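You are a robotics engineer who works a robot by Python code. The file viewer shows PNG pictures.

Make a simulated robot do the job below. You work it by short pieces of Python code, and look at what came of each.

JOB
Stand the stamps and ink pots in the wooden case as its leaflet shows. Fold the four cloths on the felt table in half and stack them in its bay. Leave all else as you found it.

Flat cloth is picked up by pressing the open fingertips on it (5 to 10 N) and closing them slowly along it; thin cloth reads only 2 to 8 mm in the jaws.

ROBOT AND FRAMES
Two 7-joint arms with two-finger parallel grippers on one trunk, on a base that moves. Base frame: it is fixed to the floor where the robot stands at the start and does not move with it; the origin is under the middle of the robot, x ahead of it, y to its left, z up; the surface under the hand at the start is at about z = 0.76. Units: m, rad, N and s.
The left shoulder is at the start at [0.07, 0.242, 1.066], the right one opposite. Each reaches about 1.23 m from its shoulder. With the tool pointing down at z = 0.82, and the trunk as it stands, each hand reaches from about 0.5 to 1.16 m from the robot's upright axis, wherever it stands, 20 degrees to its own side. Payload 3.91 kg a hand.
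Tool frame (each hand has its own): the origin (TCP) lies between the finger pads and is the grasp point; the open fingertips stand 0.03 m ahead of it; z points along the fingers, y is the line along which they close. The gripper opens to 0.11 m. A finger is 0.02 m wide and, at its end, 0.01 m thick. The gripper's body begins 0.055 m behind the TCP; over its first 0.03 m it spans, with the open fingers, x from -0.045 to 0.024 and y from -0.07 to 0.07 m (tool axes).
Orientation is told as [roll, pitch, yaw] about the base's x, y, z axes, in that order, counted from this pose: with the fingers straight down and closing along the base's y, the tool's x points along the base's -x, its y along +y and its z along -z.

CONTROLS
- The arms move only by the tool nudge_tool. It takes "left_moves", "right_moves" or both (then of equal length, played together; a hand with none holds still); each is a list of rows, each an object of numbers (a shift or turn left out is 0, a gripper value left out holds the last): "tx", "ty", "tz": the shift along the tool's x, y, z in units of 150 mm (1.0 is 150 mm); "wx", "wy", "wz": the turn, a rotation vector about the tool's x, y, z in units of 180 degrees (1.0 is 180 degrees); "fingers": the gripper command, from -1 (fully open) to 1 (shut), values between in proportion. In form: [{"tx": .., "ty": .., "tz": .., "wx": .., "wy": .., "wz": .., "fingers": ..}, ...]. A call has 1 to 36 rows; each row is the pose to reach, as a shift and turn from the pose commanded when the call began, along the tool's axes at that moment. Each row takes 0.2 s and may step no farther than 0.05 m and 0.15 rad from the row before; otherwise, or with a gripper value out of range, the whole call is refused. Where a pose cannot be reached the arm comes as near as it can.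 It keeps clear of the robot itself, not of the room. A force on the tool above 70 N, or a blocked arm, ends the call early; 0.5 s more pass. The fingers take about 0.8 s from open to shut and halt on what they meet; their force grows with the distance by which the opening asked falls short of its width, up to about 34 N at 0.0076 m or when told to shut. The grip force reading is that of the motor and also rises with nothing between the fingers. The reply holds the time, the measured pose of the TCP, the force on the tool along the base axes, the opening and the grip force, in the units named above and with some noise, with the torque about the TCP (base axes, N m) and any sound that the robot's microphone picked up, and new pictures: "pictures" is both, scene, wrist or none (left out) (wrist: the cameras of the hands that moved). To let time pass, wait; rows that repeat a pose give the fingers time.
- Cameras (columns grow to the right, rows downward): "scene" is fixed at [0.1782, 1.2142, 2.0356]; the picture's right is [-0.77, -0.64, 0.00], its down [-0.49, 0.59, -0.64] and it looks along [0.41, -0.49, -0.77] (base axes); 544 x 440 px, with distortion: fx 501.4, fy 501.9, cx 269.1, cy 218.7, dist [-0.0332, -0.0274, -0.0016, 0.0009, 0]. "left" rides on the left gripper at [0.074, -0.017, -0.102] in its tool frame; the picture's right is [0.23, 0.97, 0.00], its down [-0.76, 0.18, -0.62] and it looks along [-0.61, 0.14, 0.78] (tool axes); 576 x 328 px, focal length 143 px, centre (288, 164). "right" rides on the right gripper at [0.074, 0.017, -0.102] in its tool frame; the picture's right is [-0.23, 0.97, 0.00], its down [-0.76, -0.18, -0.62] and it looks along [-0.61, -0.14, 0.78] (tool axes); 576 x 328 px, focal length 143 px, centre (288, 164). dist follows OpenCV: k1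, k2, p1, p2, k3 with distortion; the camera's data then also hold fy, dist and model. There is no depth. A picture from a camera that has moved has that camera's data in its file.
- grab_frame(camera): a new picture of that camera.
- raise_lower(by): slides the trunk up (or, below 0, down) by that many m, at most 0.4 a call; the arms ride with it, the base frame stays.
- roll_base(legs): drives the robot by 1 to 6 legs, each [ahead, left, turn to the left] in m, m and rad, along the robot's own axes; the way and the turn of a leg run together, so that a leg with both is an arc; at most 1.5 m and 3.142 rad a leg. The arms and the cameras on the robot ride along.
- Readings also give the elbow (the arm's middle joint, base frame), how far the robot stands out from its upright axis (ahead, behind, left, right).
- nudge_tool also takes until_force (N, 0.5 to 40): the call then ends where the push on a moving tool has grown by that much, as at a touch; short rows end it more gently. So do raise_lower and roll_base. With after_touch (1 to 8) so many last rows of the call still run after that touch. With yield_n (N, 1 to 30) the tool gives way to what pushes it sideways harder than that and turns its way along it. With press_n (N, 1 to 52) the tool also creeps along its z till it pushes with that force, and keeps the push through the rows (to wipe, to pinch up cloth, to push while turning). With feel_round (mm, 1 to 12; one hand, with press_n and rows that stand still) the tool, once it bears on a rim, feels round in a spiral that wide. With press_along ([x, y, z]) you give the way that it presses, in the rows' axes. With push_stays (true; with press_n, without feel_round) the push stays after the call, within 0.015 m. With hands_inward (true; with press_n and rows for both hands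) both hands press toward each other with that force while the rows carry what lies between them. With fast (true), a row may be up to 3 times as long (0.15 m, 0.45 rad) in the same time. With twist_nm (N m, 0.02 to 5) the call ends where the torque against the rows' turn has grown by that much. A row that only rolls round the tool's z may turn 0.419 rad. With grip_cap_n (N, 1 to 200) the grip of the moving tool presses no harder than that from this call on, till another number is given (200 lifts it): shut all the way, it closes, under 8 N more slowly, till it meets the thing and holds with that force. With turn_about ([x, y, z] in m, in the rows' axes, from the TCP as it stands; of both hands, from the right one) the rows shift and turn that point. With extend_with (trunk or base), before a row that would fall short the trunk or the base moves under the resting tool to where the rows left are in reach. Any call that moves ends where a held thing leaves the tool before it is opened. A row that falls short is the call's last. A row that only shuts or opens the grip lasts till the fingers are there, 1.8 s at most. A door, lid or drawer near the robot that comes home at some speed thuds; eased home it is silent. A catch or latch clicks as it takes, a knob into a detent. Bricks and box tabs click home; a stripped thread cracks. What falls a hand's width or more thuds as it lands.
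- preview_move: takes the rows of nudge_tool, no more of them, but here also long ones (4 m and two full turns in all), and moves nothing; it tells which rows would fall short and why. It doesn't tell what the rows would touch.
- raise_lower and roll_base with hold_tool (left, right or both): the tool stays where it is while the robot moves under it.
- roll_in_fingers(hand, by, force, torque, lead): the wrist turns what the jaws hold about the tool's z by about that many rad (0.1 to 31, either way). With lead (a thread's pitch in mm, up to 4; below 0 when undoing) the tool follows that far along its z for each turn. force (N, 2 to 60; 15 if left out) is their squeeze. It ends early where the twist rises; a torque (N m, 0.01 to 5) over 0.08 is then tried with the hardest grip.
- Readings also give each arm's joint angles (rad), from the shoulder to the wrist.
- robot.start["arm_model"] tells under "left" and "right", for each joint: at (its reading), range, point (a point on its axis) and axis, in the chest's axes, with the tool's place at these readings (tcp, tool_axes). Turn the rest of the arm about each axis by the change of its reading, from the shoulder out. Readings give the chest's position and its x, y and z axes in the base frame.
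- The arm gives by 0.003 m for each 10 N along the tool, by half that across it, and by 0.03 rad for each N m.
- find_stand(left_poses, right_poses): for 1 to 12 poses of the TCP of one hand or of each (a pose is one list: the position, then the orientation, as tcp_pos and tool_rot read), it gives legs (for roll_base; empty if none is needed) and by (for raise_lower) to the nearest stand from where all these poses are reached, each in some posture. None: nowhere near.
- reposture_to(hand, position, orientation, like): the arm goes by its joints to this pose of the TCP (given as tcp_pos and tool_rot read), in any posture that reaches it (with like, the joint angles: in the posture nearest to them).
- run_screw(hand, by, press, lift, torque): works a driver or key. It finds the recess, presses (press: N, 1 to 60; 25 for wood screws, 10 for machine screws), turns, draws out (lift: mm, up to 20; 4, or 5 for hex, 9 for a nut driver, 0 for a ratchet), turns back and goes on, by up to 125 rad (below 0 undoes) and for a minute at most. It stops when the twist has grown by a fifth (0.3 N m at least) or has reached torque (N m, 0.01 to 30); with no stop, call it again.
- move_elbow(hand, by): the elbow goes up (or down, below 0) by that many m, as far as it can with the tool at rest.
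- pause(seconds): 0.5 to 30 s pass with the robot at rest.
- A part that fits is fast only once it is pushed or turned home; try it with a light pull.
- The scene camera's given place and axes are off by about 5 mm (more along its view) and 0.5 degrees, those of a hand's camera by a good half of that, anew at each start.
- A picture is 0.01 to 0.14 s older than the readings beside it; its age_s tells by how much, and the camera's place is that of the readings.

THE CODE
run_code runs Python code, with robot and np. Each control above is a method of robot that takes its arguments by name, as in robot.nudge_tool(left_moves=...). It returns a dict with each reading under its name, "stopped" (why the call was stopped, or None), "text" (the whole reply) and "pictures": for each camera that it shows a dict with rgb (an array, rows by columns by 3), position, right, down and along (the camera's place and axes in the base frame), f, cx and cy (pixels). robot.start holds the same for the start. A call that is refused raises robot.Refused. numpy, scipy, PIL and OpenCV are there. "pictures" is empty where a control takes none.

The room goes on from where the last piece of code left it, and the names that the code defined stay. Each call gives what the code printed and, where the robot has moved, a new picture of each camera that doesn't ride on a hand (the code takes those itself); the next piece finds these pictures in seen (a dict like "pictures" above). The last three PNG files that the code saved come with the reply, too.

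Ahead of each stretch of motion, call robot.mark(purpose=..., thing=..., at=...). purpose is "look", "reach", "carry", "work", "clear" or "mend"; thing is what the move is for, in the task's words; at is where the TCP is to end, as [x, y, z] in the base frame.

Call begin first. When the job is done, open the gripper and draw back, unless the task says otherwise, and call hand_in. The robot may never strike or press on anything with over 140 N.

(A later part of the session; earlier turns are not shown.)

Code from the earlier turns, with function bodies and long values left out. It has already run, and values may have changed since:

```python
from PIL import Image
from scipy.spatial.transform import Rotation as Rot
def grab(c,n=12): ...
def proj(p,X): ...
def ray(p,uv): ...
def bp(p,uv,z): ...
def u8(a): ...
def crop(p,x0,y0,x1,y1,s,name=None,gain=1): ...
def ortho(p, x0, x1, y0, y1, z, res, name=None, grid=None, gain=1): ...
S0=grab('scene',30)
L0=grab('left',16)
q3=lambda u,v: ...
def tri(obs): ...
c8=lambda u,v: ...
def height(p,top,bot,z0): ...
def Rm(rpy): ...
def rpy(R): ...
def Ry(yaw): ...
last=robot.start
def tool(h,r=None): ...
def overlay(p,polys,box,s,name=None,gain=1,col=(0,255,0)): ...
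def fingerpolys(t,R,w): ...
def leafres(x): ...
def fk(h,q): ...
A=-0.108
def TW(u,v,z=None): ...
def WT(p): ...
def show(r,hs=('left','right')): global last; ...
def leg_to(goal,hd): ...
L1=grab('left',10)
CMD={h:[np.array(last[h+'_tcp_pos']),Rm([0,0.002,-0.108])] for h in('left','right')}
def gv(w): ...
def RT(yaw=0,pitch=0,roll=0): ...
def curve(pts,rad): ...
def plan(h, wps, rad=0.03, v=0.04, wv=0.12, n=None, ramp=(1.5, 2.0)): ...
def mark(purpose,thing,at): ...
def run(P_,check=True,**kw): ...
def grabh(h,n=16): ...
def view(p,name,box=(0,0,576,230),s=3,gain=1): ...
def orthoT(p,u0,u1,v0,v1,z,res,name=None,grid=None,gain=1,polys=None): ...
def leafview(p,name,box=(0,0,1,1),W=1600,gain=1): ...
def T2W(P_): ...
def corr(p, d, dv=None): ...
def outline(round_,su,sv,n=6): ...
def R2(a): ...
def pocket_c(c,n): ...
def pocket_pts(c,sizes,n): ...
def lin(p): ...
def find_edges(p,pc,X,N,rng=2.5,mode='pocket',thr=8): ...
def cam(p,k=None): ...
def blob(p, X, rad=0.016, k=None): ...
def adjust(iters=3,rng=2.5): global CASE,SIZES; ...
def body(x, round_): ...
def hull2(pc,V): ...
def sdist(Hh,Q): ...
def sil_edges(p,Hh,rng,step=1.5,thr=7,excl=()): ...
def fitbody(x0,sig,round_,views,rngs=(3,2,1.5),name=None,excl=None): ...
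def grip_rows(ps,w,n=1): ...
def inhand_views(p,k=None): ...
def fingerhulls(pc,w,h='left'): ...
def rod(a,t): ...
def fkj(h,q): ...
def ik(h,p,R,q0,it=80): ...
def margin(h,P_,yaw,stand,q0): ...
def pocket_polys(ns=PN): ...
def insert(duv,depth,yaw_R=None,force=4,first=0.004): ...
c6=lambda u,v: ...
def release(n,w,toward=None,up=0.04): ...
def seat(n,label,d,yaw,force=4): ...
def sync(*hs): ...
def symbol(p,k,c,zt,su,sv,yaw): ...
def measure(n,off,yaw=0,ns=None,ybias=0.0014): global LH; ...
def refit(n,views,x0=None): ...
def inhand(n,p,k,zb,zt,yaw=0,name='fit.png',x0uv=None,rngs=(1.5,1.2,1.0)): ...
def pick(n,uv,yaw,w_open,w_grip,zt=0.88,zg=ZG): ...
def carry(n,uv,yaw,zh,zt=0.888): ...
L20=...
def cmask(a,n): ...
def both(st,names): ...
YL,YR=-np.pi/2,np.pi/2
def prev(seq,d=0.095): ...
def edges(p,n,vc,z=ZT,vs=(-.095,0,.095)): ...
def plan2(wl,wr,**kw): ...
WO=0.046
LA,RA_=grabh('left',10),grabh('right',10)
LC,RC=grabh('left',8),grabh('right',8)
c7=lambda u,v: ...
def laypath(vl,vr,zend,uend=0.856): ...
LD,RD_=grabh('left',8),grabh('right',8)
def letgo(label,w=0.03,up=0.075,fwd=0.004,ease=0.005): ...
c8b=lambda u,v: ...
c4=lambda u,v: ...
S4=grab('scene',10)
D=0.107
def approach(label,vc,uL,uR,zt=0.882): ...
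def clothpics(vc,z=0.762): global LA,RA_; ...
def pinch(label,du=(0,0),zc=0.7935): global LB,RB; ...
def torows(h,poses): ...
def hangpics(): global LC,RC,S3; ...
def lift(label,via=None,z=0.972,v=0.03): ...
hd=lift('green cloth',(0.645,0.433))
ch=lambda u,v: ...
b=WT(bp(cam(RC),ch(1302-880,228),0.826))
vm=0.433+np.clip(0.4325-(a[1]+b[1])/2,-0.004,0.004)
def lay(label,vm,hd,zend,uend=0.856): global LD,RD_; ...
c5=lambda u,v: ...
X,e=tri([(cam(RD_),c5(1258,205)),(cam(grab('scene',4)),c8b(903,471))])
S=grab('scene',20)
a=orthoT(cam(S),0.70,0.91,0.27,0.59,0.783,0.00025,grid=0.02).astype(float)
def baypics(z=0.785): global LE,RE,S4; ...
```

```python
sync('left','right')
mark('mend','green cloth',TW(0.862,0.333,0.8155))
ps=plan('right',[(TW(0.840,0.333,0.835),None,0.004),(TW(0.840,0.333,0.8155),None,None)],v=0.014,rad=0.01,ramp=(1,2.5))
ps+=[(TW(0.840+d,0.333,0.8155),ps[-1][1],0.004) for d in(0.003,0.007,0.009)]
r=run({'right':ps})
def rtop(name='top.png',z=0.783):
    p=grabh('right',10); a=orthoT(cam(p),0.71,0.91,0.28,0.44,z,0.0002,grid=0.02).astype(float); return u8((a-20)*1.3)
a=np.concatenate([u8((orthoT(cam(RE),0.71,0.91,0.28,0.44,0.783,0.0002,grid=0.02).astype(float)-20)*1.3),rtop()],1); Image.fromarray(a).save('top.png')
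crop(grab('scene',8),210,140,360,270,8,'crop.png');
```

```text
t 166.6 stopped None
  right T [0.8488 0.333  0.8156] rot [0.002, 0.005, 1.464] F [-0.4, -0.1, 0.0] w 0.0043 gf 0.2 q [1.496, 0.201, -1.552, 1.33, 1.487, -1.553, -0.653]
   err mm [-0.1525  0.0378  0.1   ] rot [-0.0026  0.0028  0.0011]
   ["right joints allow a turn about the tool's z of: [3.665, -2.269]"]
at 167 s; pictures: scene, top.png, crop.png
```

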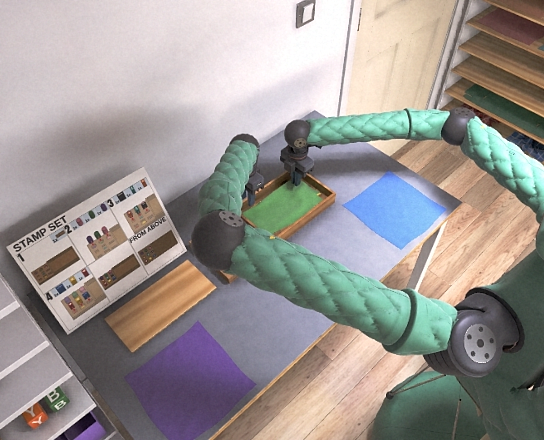

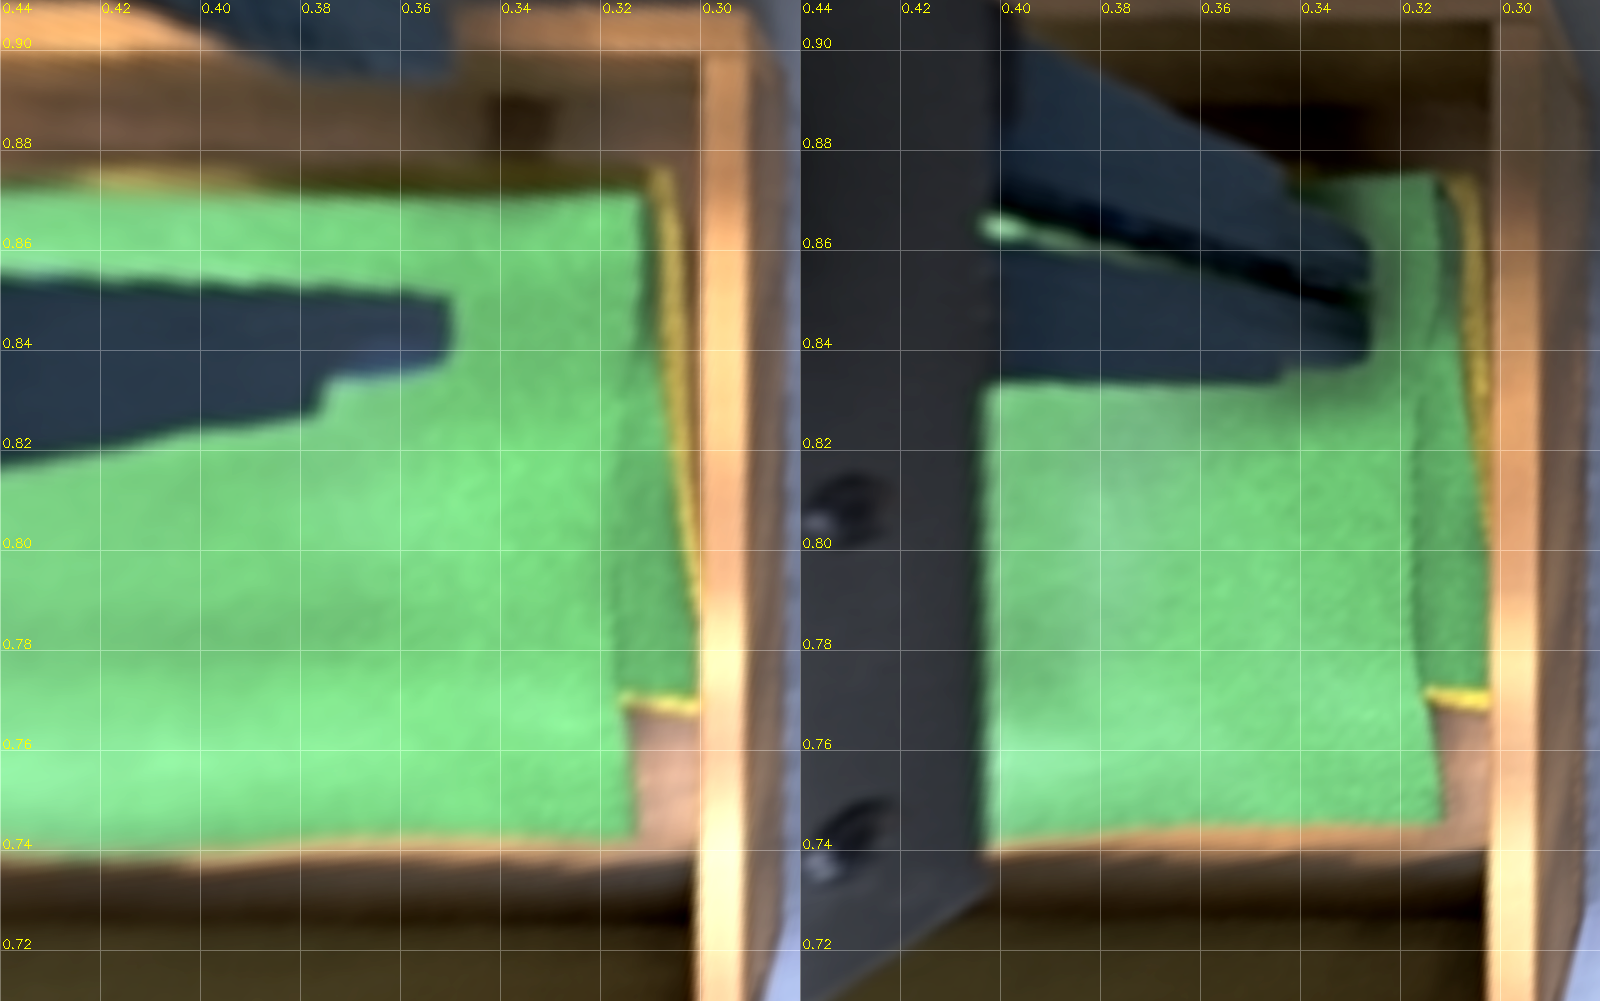

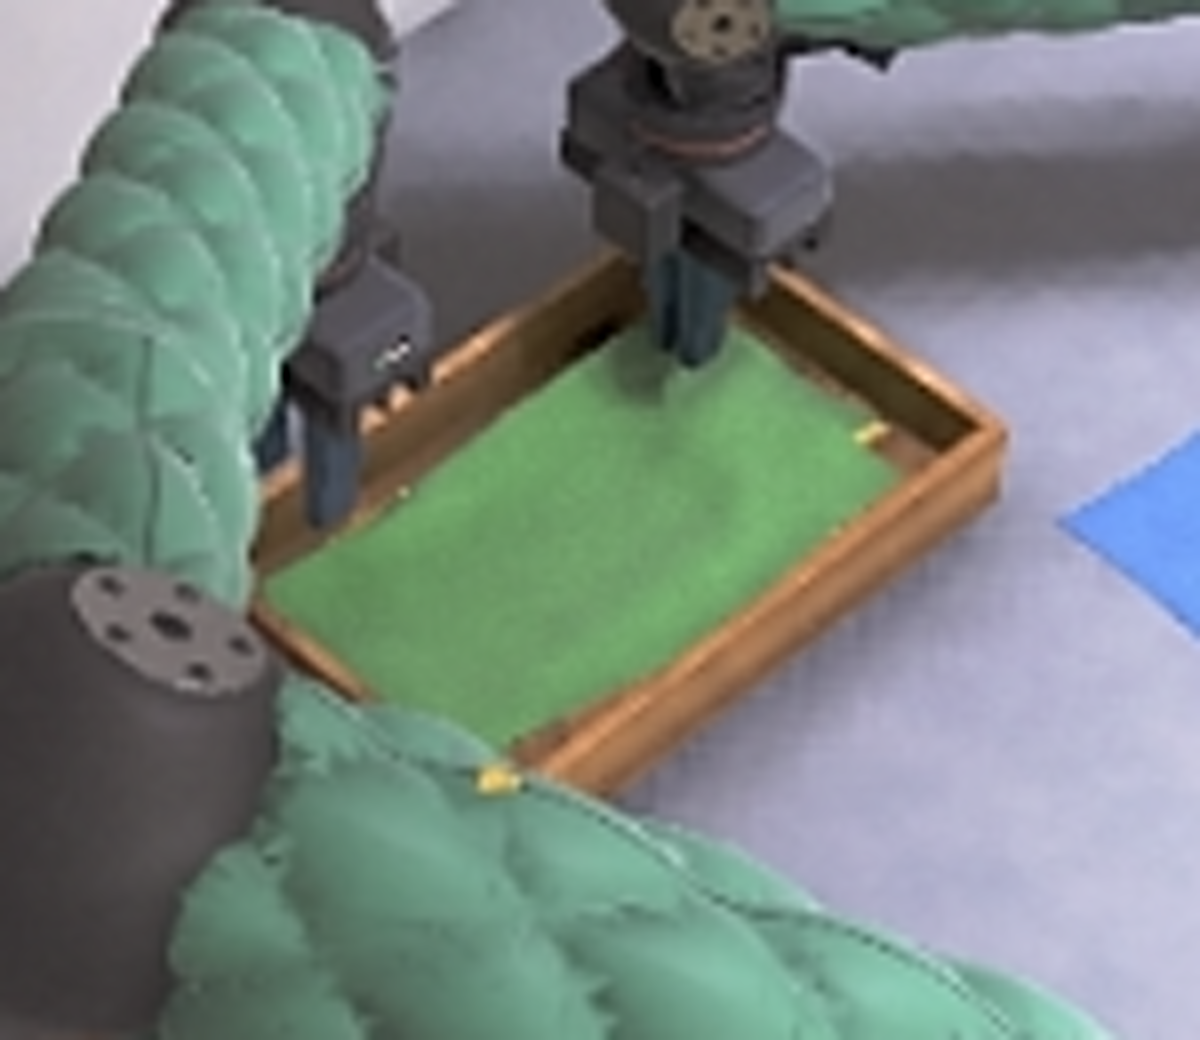

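```python
sync('right'); p,R=CMD['right']; a0=rtop()
mark('mend','green cloth',TW(0.861,0.333,0.8145))
ps=[(p+TW(d,0,-0.0011),R,0.004) for d in(0.001,0.005,0.009,0.012)]
r=run({'right':ps})
Image.fromarray(np.concatenate([a0,rtop()],1)).save('top.png')
crop(grabh('right',8),220,80,420,190,7,'hands.png',gain=1.2);
```

```text
t 168.0 stopped None
  right T [0.8607 0.3323 0.8147] rot [0.002, 0.005, 1.464] F [-0.2, 0.4, 0.2] w 0.0043 gf 0.0 q [1.494, 0.187, -1.55, 1.292, 1.485, -1.553, -0.679]
   err mm [-0.1526 -0.7272  0.2   ] rot [-0.0016  0.0017  0.0006]
   ["right joints allow a turn about the tool's z of: [3.665, -2.269]"]
at 168 s; pictures: scene, top.png, hands.png
```

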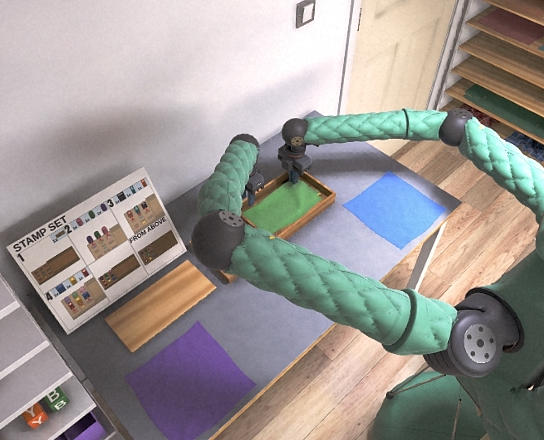

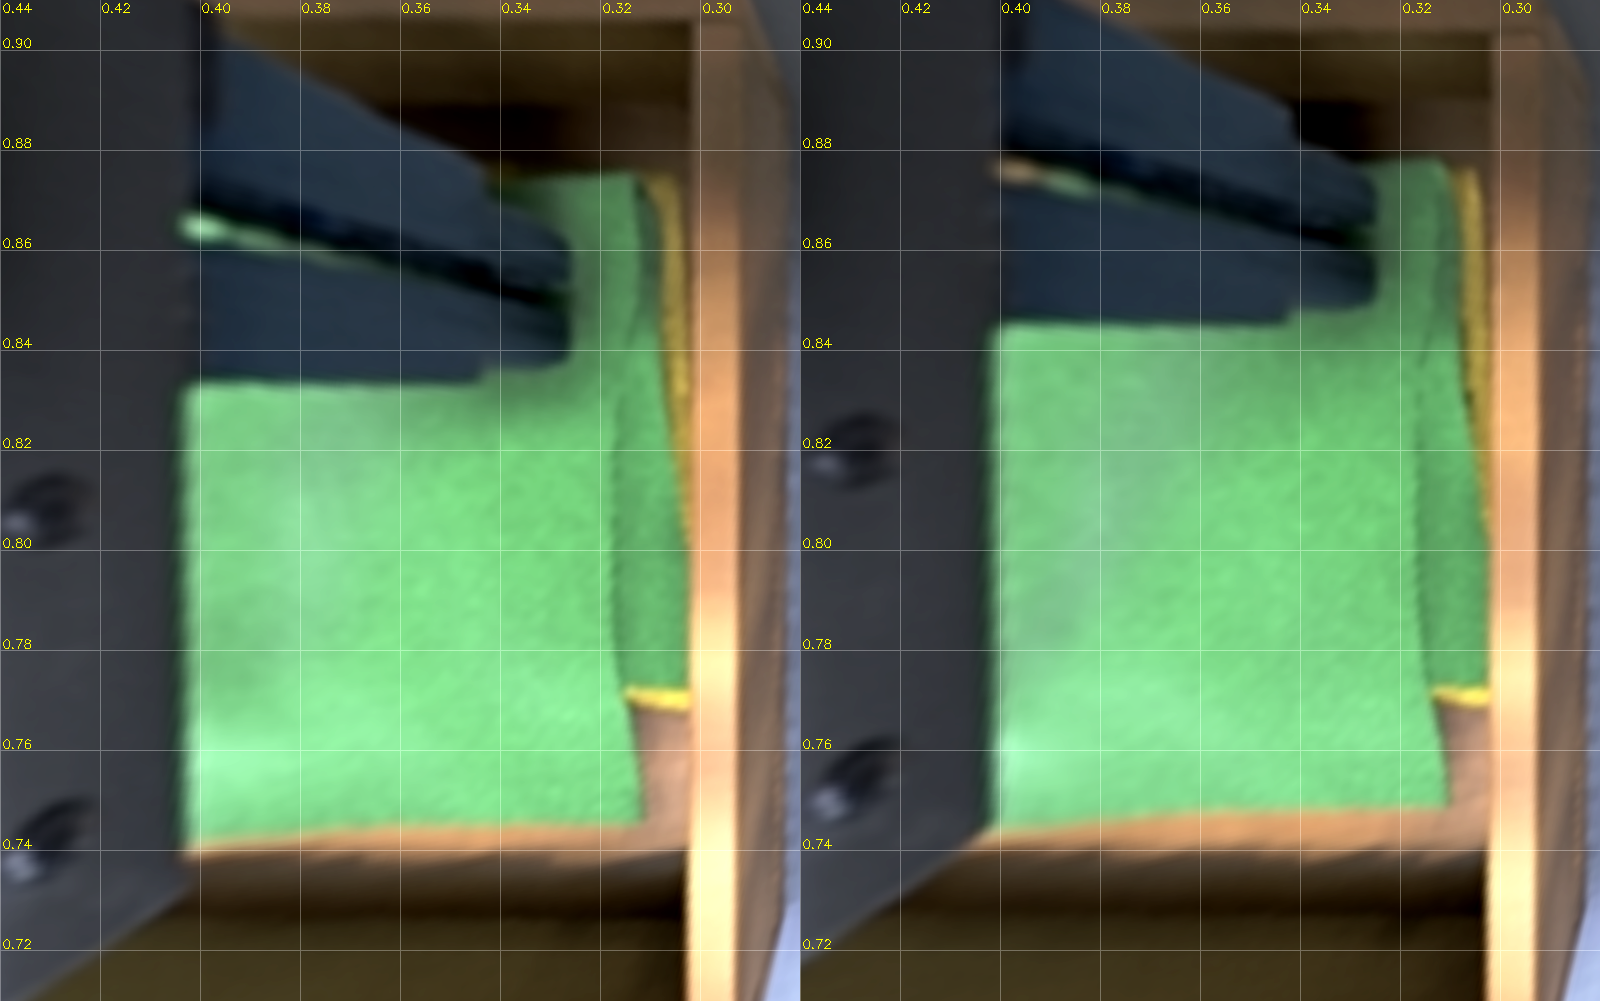

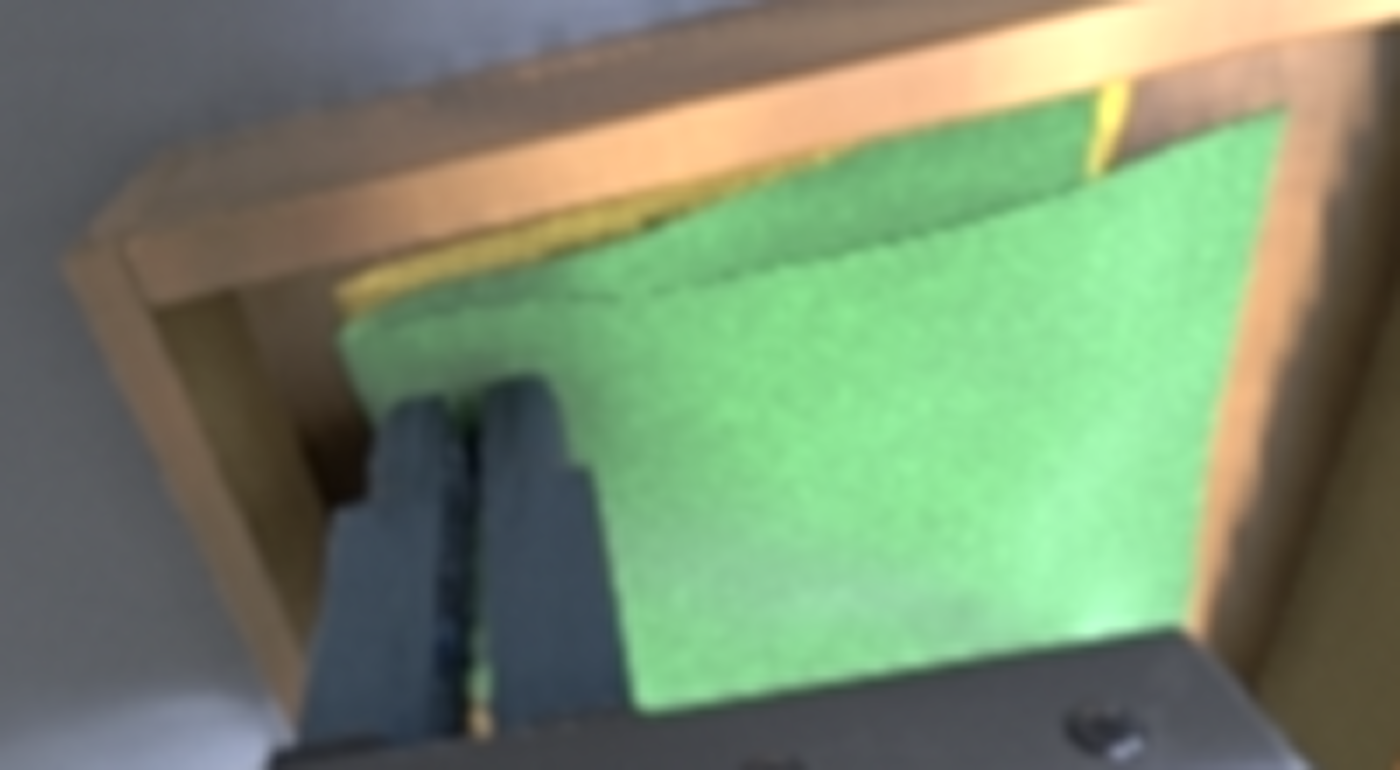

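```python
sync('right'); p,R=CMD['right']; a0=rtop()
mark('mend','green cloth',TW(0.836,0.333,0.8128))
ps=plan('right',[(TW(0.858,0.333,0.834),None,None),(TW(0.818,0.333,0.834),None,None),(TW(0.820,0.333,0.8128),None,None)],v=0.016,rad=0.012,ramp=(1,2))
ps+=[(TW(0.820+d,0.333,0.8128),R,0.004) for d in(0.003,0.008,0.012,0.014)]
r=run({'right':ps})
Image.fromarray(np.concatenate([a0,rtop()],1)).save('top.png')
crop(grabh('right',8),200,80,400,190,7,'hands.png',gain=1.2); crop(grab('scene',8),210,140,360,270,8,'crop.png');
```

```text
t 170.3 stopped None
  right T [0.834  0.3336 0.813 ] rot [0.002, 0.005, 1.464] F [-0.5, 0.2, 0.0] w 0.0043 gf 0.0 q [1.489, 0.22, -1.55, 1.377, 1.48, -1.555, -0.625]
   err mm [-0.004   0.6405  0.2   ] rot [-0.0009  0.001   0.0004]
   ["right joints allow a turn about the tool's z of: [3.665, -2.269]"]
at 170 s; pictures: scene, top.png, hands.png, crop.png
```

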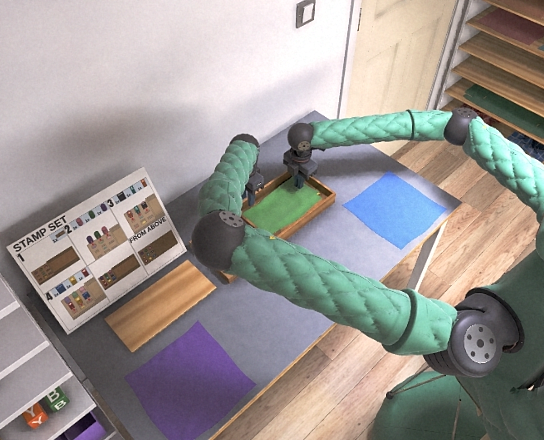

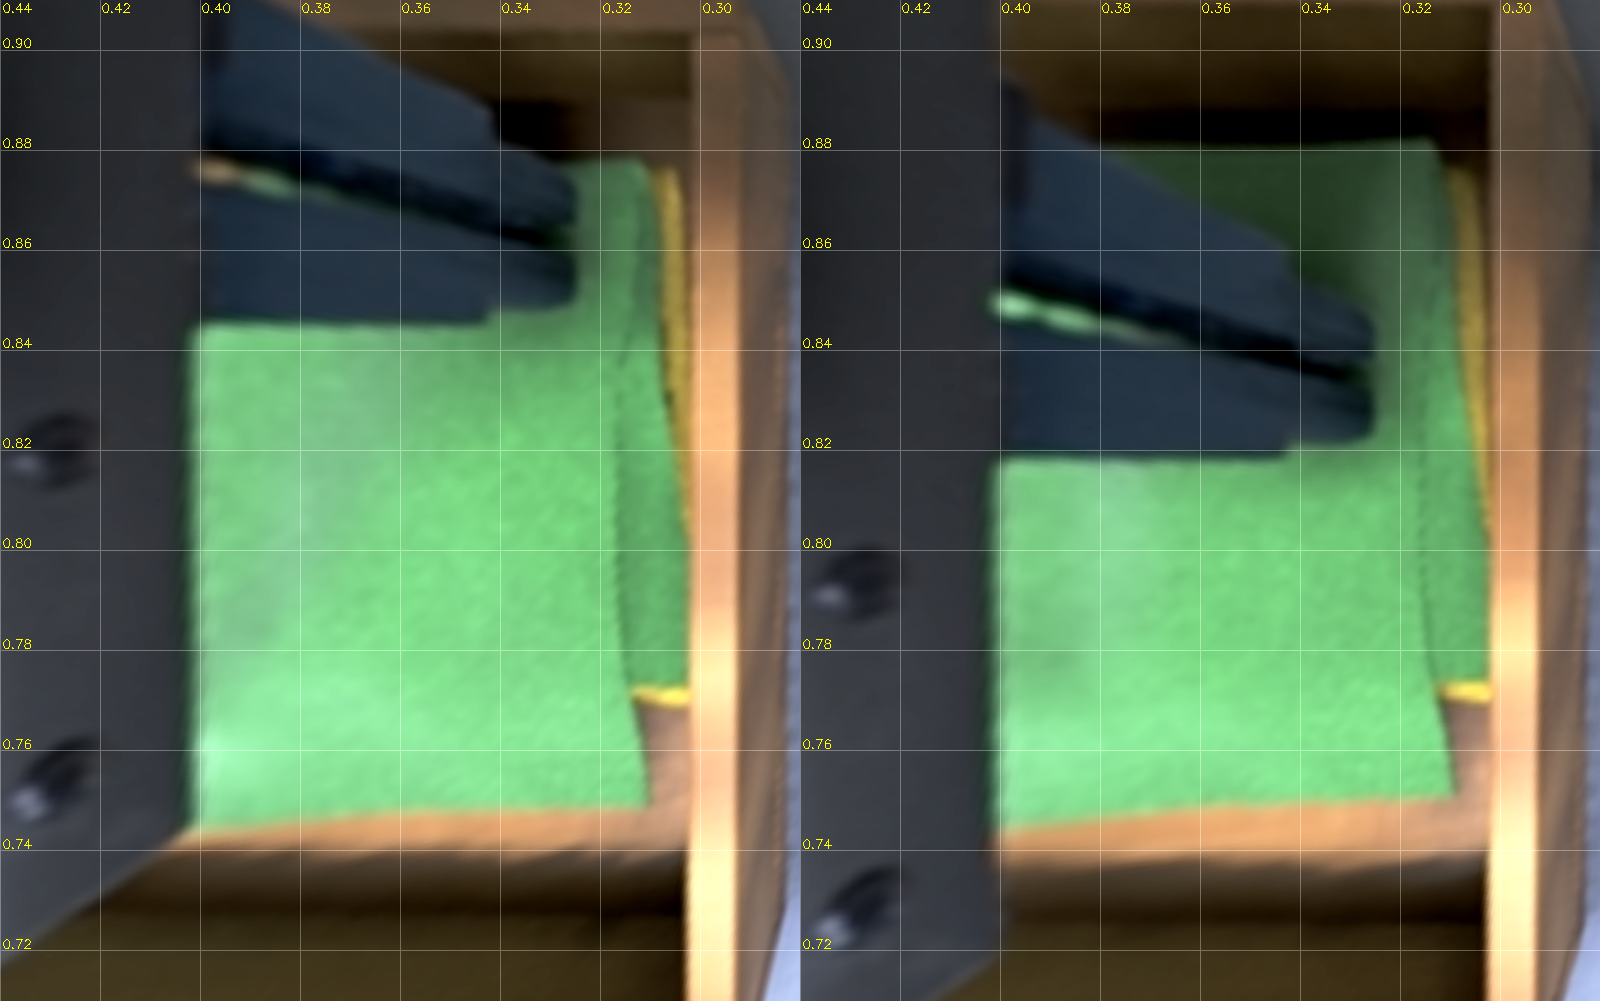

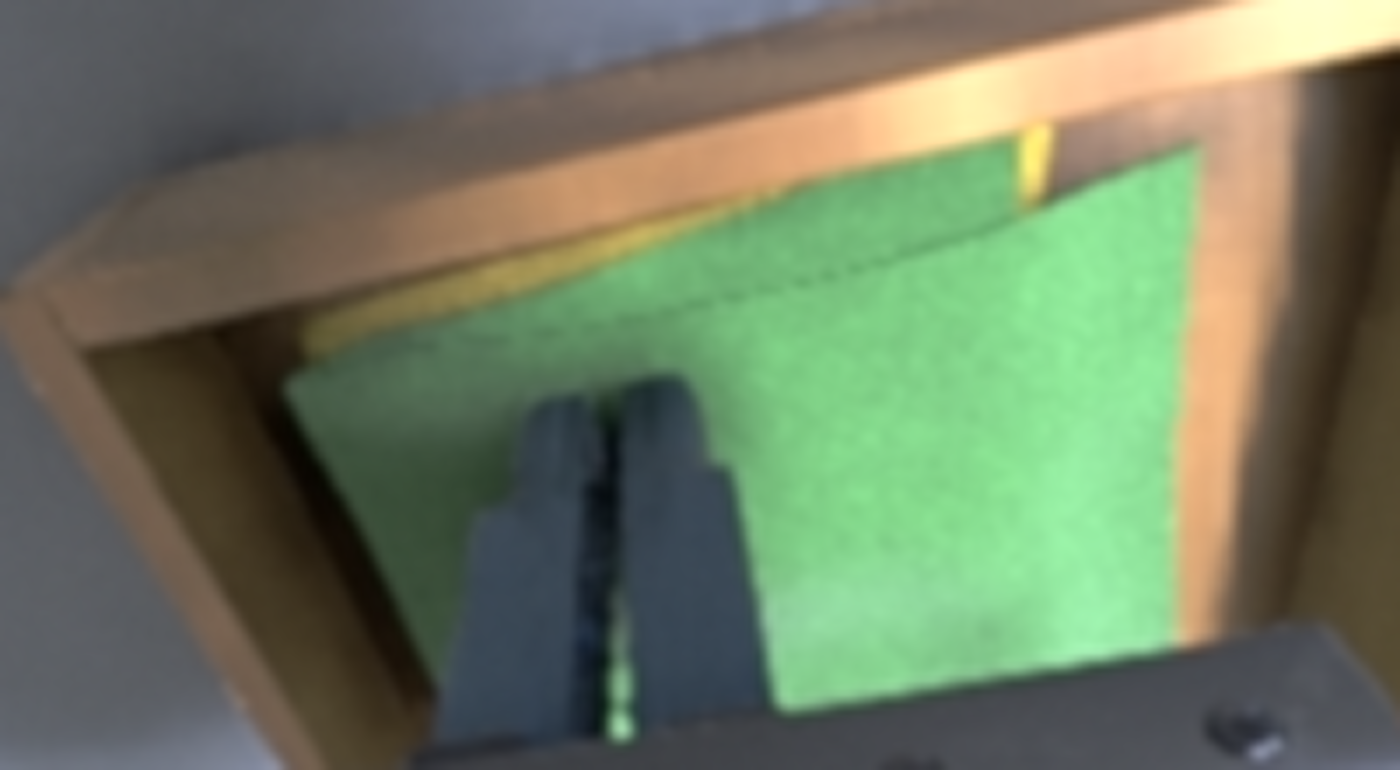

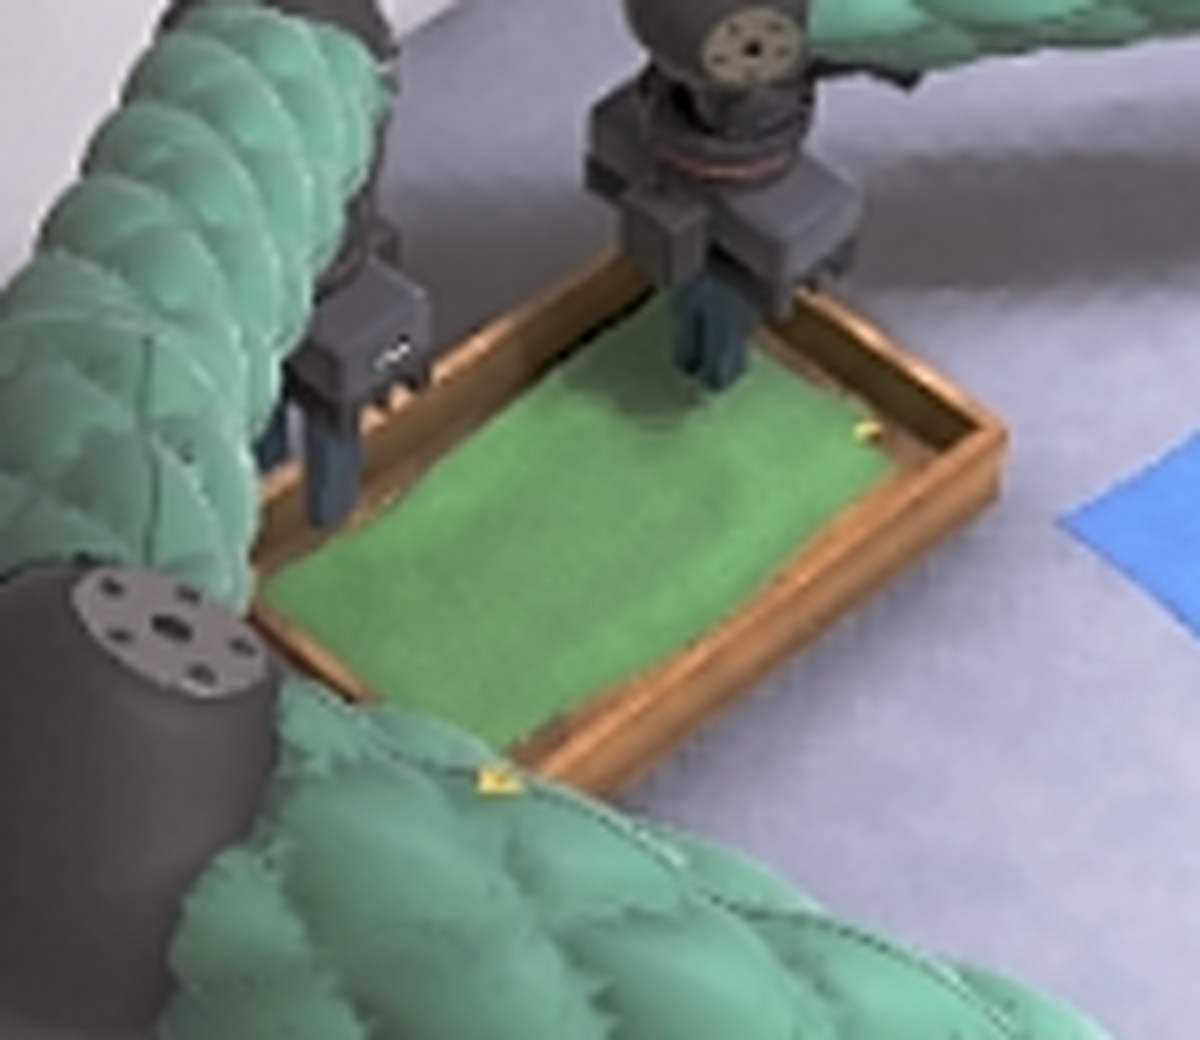

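```python
X,e=tri([(cam(L0),q3(1572,803)),(cam(L1),q3(1530,735))]); print('shelf wall corner',WT(X),e)
print('front corner',WT(bp(cam(L0),q3(1305,748),X[2])), 'L1 edge',WT(bp(cam(L1),q3(1232,685),X[2])))
X2,e=tri([(cam(L0),q3(1470,730)),(cam(L1),q3(1412,652))]); print('bin',WT(X2),e,WT(bp(cam(L0),q3(1225,675),X2[2])))
print('scene shelf corners',[WT(bp(cam(S0),q3(*uv),X[2])) for uv in((288,1215),(215,1122),(168,1320))])
print('table left', WT(bp(cam(L1),q3(1180,408),0.76)))
crop(cam(S0),0,270,140,440,8,'crop.png')
crop(L20,0,0,576,328,3,'left.png')
b=WT(np.r_[last['robot x, y, heading'][:2],0]); print(b,last['robot x, y, heading'][2]-A)
ql=last['left_joint angles']; qr=last['right_joint angles']
def both2(st,c,d=0.107):
    a=margin('left',np.array(c)+[0,d,0],-1.57,st,ql); b=margin('right',np.array(c)-[0,d,0],1.57,st,qr)
    Rb=Rot.from_euler('z',st[2]).as_matrix()
    return round(a[0],2),round(b[0],2),np.round(Rb@a[2][3]+[st[0],st[1],1.065],2),np.round(Rb@b[2][3]+[st[0],st[1],1.065],2)
for st in [(-0.023,0.394,0.2,0),(-0.023,0.394,0.3,0),(-0.023,0.394,0.4,0)]: print(st,both2(st,(0.555,1.03,0.792)),both2(st,(0.555,1.03,0.97)))
for st in [(-0.023,0.394,-0.5,0),(-0.023,0.394,-0.56,0),(-0.04,0.33,-0.43,0),(-0.03,0.28,-0.36,0)]: print(st,[both2(st,c)[:2] for c in((0.553,0.165,0.792),(0.553,0.165,0.97),(0.645,0.433,0.97),(0.862,0.433,0.82))])
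```

```text
shelf wall corner [0.6067 1.6869 0.8851] [array([0.0669, 0.5645]), array([-0.1006, -0.7285])]
front corner [0.5934 1.1798 0.8851] L1 edge [0.5964 1.3236 0.8851]
bin [0.6326 1.7032 0.7779] [array([ 0.0008, -0.003 ]), array([-0.0009,  0.0038])] [0.6342 1.202  0.7779]
scene shelf corners [array([0.6136, 1.2377, 0.8851]), array([0.7182, 1.2404, 0.8851]), array([0.6072, 1.3456, 0.8851])]
table left [0.4129 1.21   0.76  ]
[-0.0245  0.3944  0.    ] -0.21300000000000002
(-0.023, 0.394, 0.2, 0) (np.float64(0.34), np.float64(0.18), array([0.1 , 1.15, 1.22]), array([0.56, 0.42, 0.99])) (np.float64(0.43), np.float64(0.18), array([0.04, 1.16, 1.2 ]), array([0.56, 0.42, 1.13]))
(-0.023, 0.394, 0.3, 0) (np.float64(0.26), np.float64(0.3), array([0.13, 1.12, 1.27]), array([0.59, 0.42, 0.99])) (np.float64(0.35), np.float64(0.3), array([0.05, 1.14, 1.25]), array([0.59, 0.42, 1.12]))
(-0.023, 0.394, 0.4, 0) (np.float64(0.15), np.float64(0.43), array([0.12, 1.11, 1.26]), array([0.62, 0.42, 0.99])) (np.float64(0.29), np.float64(0.35), array([0.06, 1.12, 1.29]), array([0.62, 0.42, 1.11]))
(-0.023, 0.394, -0.5, 0) [(np.float64(0.11), np.float64(0.47)), (np.float64(0.23), np.float64(0.35)), (np.float64(0.21), np.float64(0.35)), (np.float64(0.35), np.float64(0.17))]
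(-0.023, 0.394, -0.56, 0) [(np.float64(0.17), np.float64(0.47)), (np.float64(0.19), np.float64(0.35)), (np.float64(0.19), np.float64(0.35)), (np.float64(0.37), np.float64(0.09))]
(-0.04, 0.33, -0.43, 0) [(np.float64(0.15), np.float64(0.47)), (np.float64(0.22), np.float64(0.35)), (np.float64(0.28), np.float64(0.35)), (np.float64(0.34), np.float64(0.14))]
(-0.03, 0.28, -0.36, 0) [(np.float64(0.16), np.float64(0.46)), (np.float64(0.19), np.float64(0.35)), (np.float64(0.29), np.float64(0.35)), (np.float64(0.33), np.float64(0.18))]
at 170 s; pictures: crop.png, left.png
```

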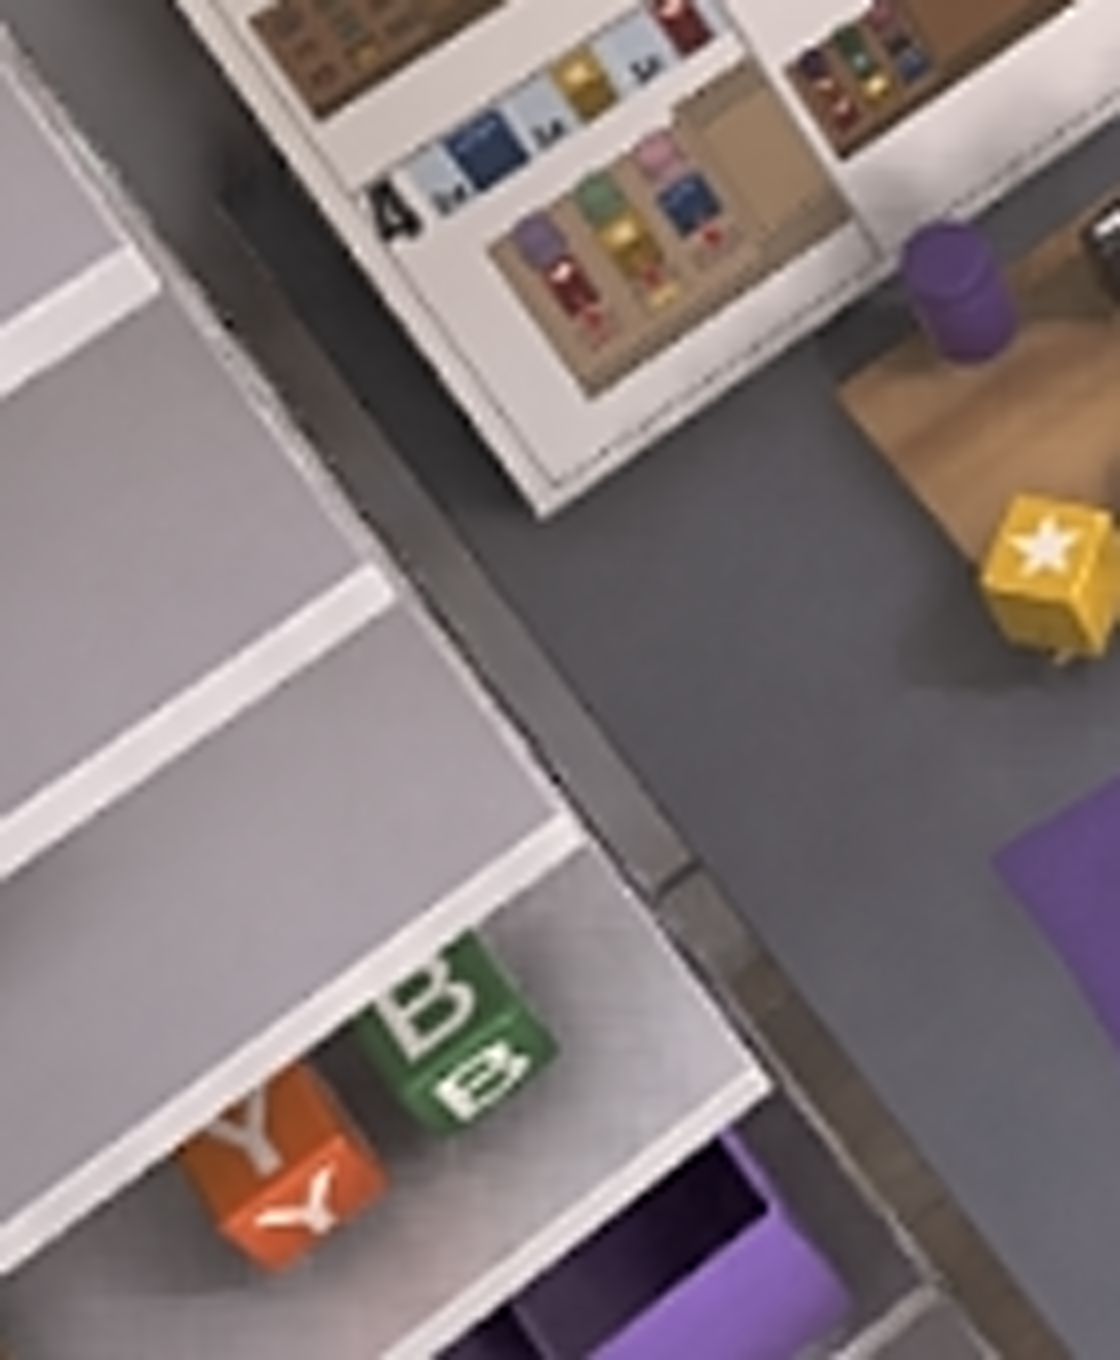

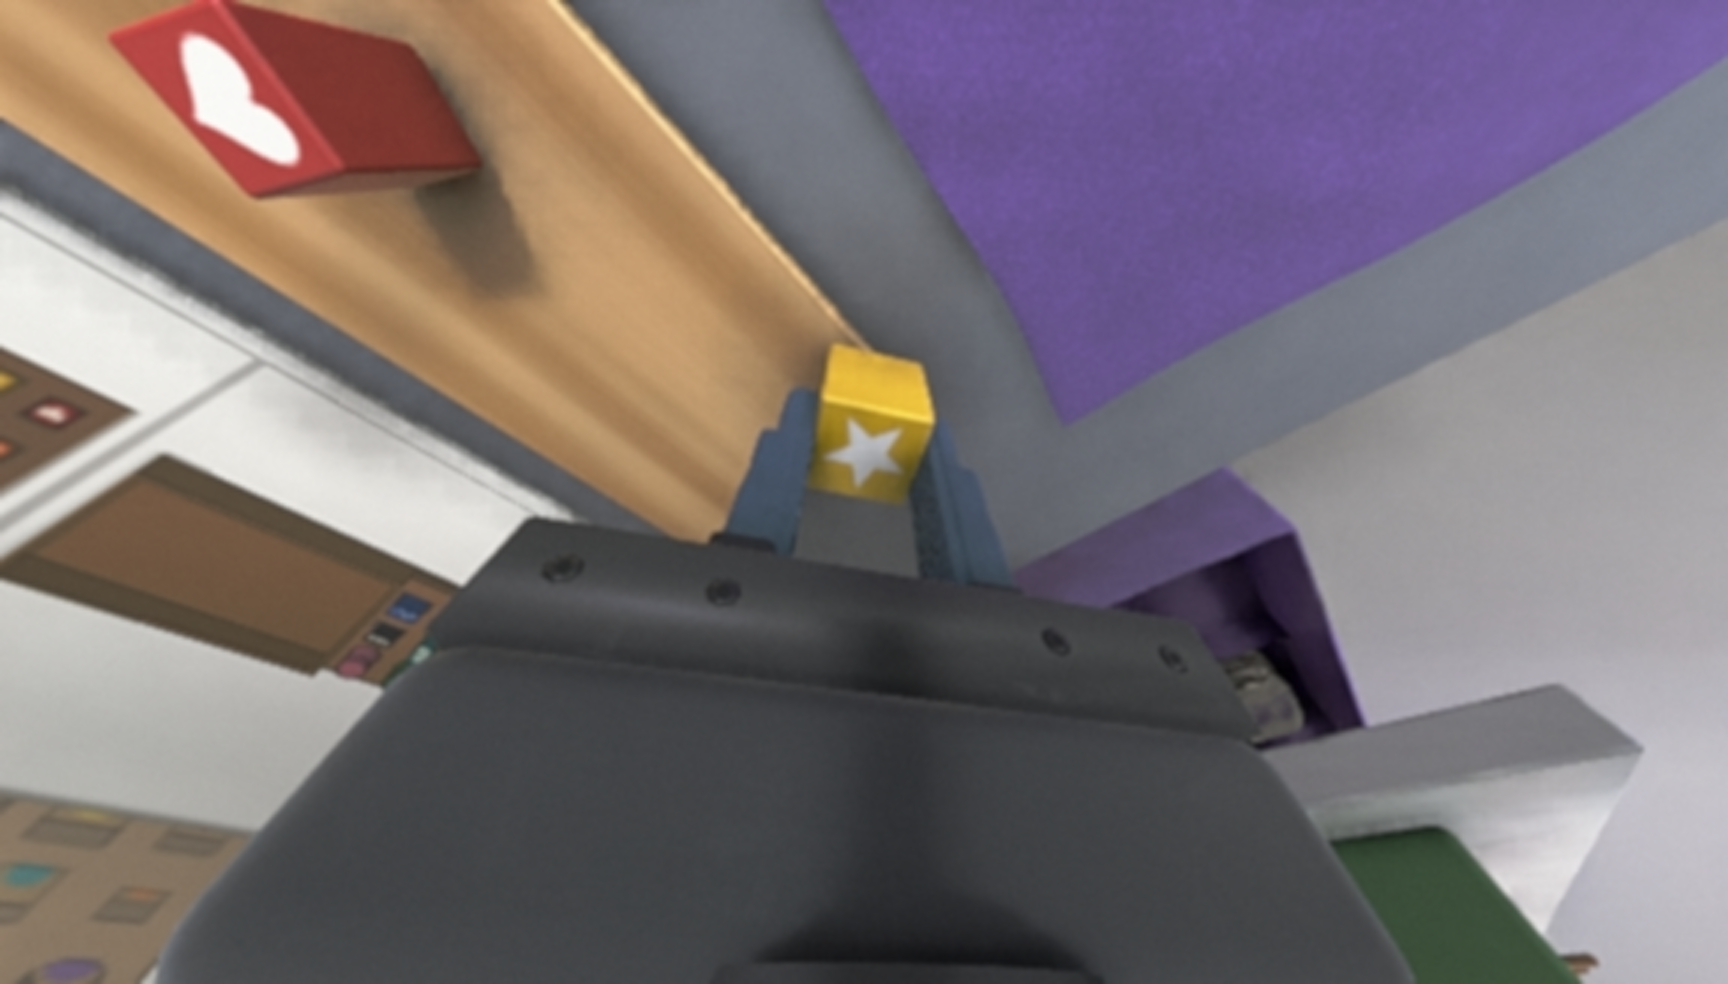

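```python
sync('left','right'); p=CMD['right'][0]
mark('clear','green cloth',np.r_[p[:2],0.878])
r=run({'right':plan('right',[(p+[0,0,0.02],None,0.004),(np.r_[p[:2],0.878],None,WO)],v=0.025,ramp=(1.5,1.5))})
baypics(); 
import shutil; shutil.copy('top.png','bay.png')
vc=1.029
mark('reach','purple cloth',TW(0.558,vc+D,0.792))
r=robot.roll_base(legs=[[0,0,0.47]]); show(r); sync('left','right')
def approach(label,vc,uL,uR,zt=0.878,du=0.0):
    sync('left','right')
    mark('reach',label,TW(uL,vc+D,0.792))
    P_=plan2([(TW(uL+du,vc+D,zt),RT(YL),WO),(TW(uL,vc+D,0.80),None,None)],[(TW(uR+du,vc-D,zt),RT(YR),WO),(TW(uR,vc-D,0.80),None,None)],rad=0.05,v=0.038,wv=0.135,ramp=(1.5,3.5))
    r=run(P_); clothpics(vc)
approach('purple cloth',vc,0.558,0.553)
crop(LA,0,0,576,328,3,'left.png');
```

```text
t 171.7 stopped None
  right T [0.8342 0.333  0.8773] rot [-0.002, 0.002, 1.464] F [-0.2, 0.0, 0.0] w 0.0464 gf 0.1 q [1.55, 0.223, -1.517, 1.388, 1.529, -1.609, -0.62]
   err mm [ 0.1749 -0.6851 -0.7   ] rot [ 0.002  -0.0037  0.0002]
   ["right joints allow a turn about the tool's z of: [3.665, -2.269]"]
t 173.5 stopped None
  left T [0.6957 0.9326 0.8752] rot [-0.004, 0.0, -1.201] F [0.0, 0.2, 0.3] w 0.0284 gf 0.1 q [-1.031, 2.393, 0.791, 1.658, 1.946, -1.168, -0.682]
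  right T [0.7663 0.7336 0.8771] rot [0.0, 0.0, 1.943] F [0.0, -0.1, 0.1] w 0.0464 gf 0.0 q [1.55, 0.225, -1.517, 1.388, 1.531, -1.609, -0.621]
t 176.5 stopped None
  left T [0.5574 1.1368 0.7995] rot [0.0, 0.0, -1.677] F [-0.2, 0.3, 0.2] w 0.0464 gf 0.1 q [-0.932, 2.086, 0.555, 1.684, 1.838, -1.11, -1.426]
  right T [0.5524 0.9232 0.7998] rot [0.0, 0.003, 1.464] F [0.1, 0.0, 0.2] w 0.0464 gf 0.1 q [1.468, -0.12, -1.578, 1.351, 1.461, -1.55, 0.171]
   err mm [-0.5889  0.8068 -0.5   ] rot [0.     0.     0.0018]
   err mm [-0.5958  1.2227 -0.2   ] rot [-0.003   0.0003  0.0012]
   ["left joints allow a turn about the tool's z of: [1.571, -4.712]", "right joints allow a turn about the tool's z of: [2.793, -3.142]"]
at 177 s; pictures: scene, bay.png, top.png, left.png
```

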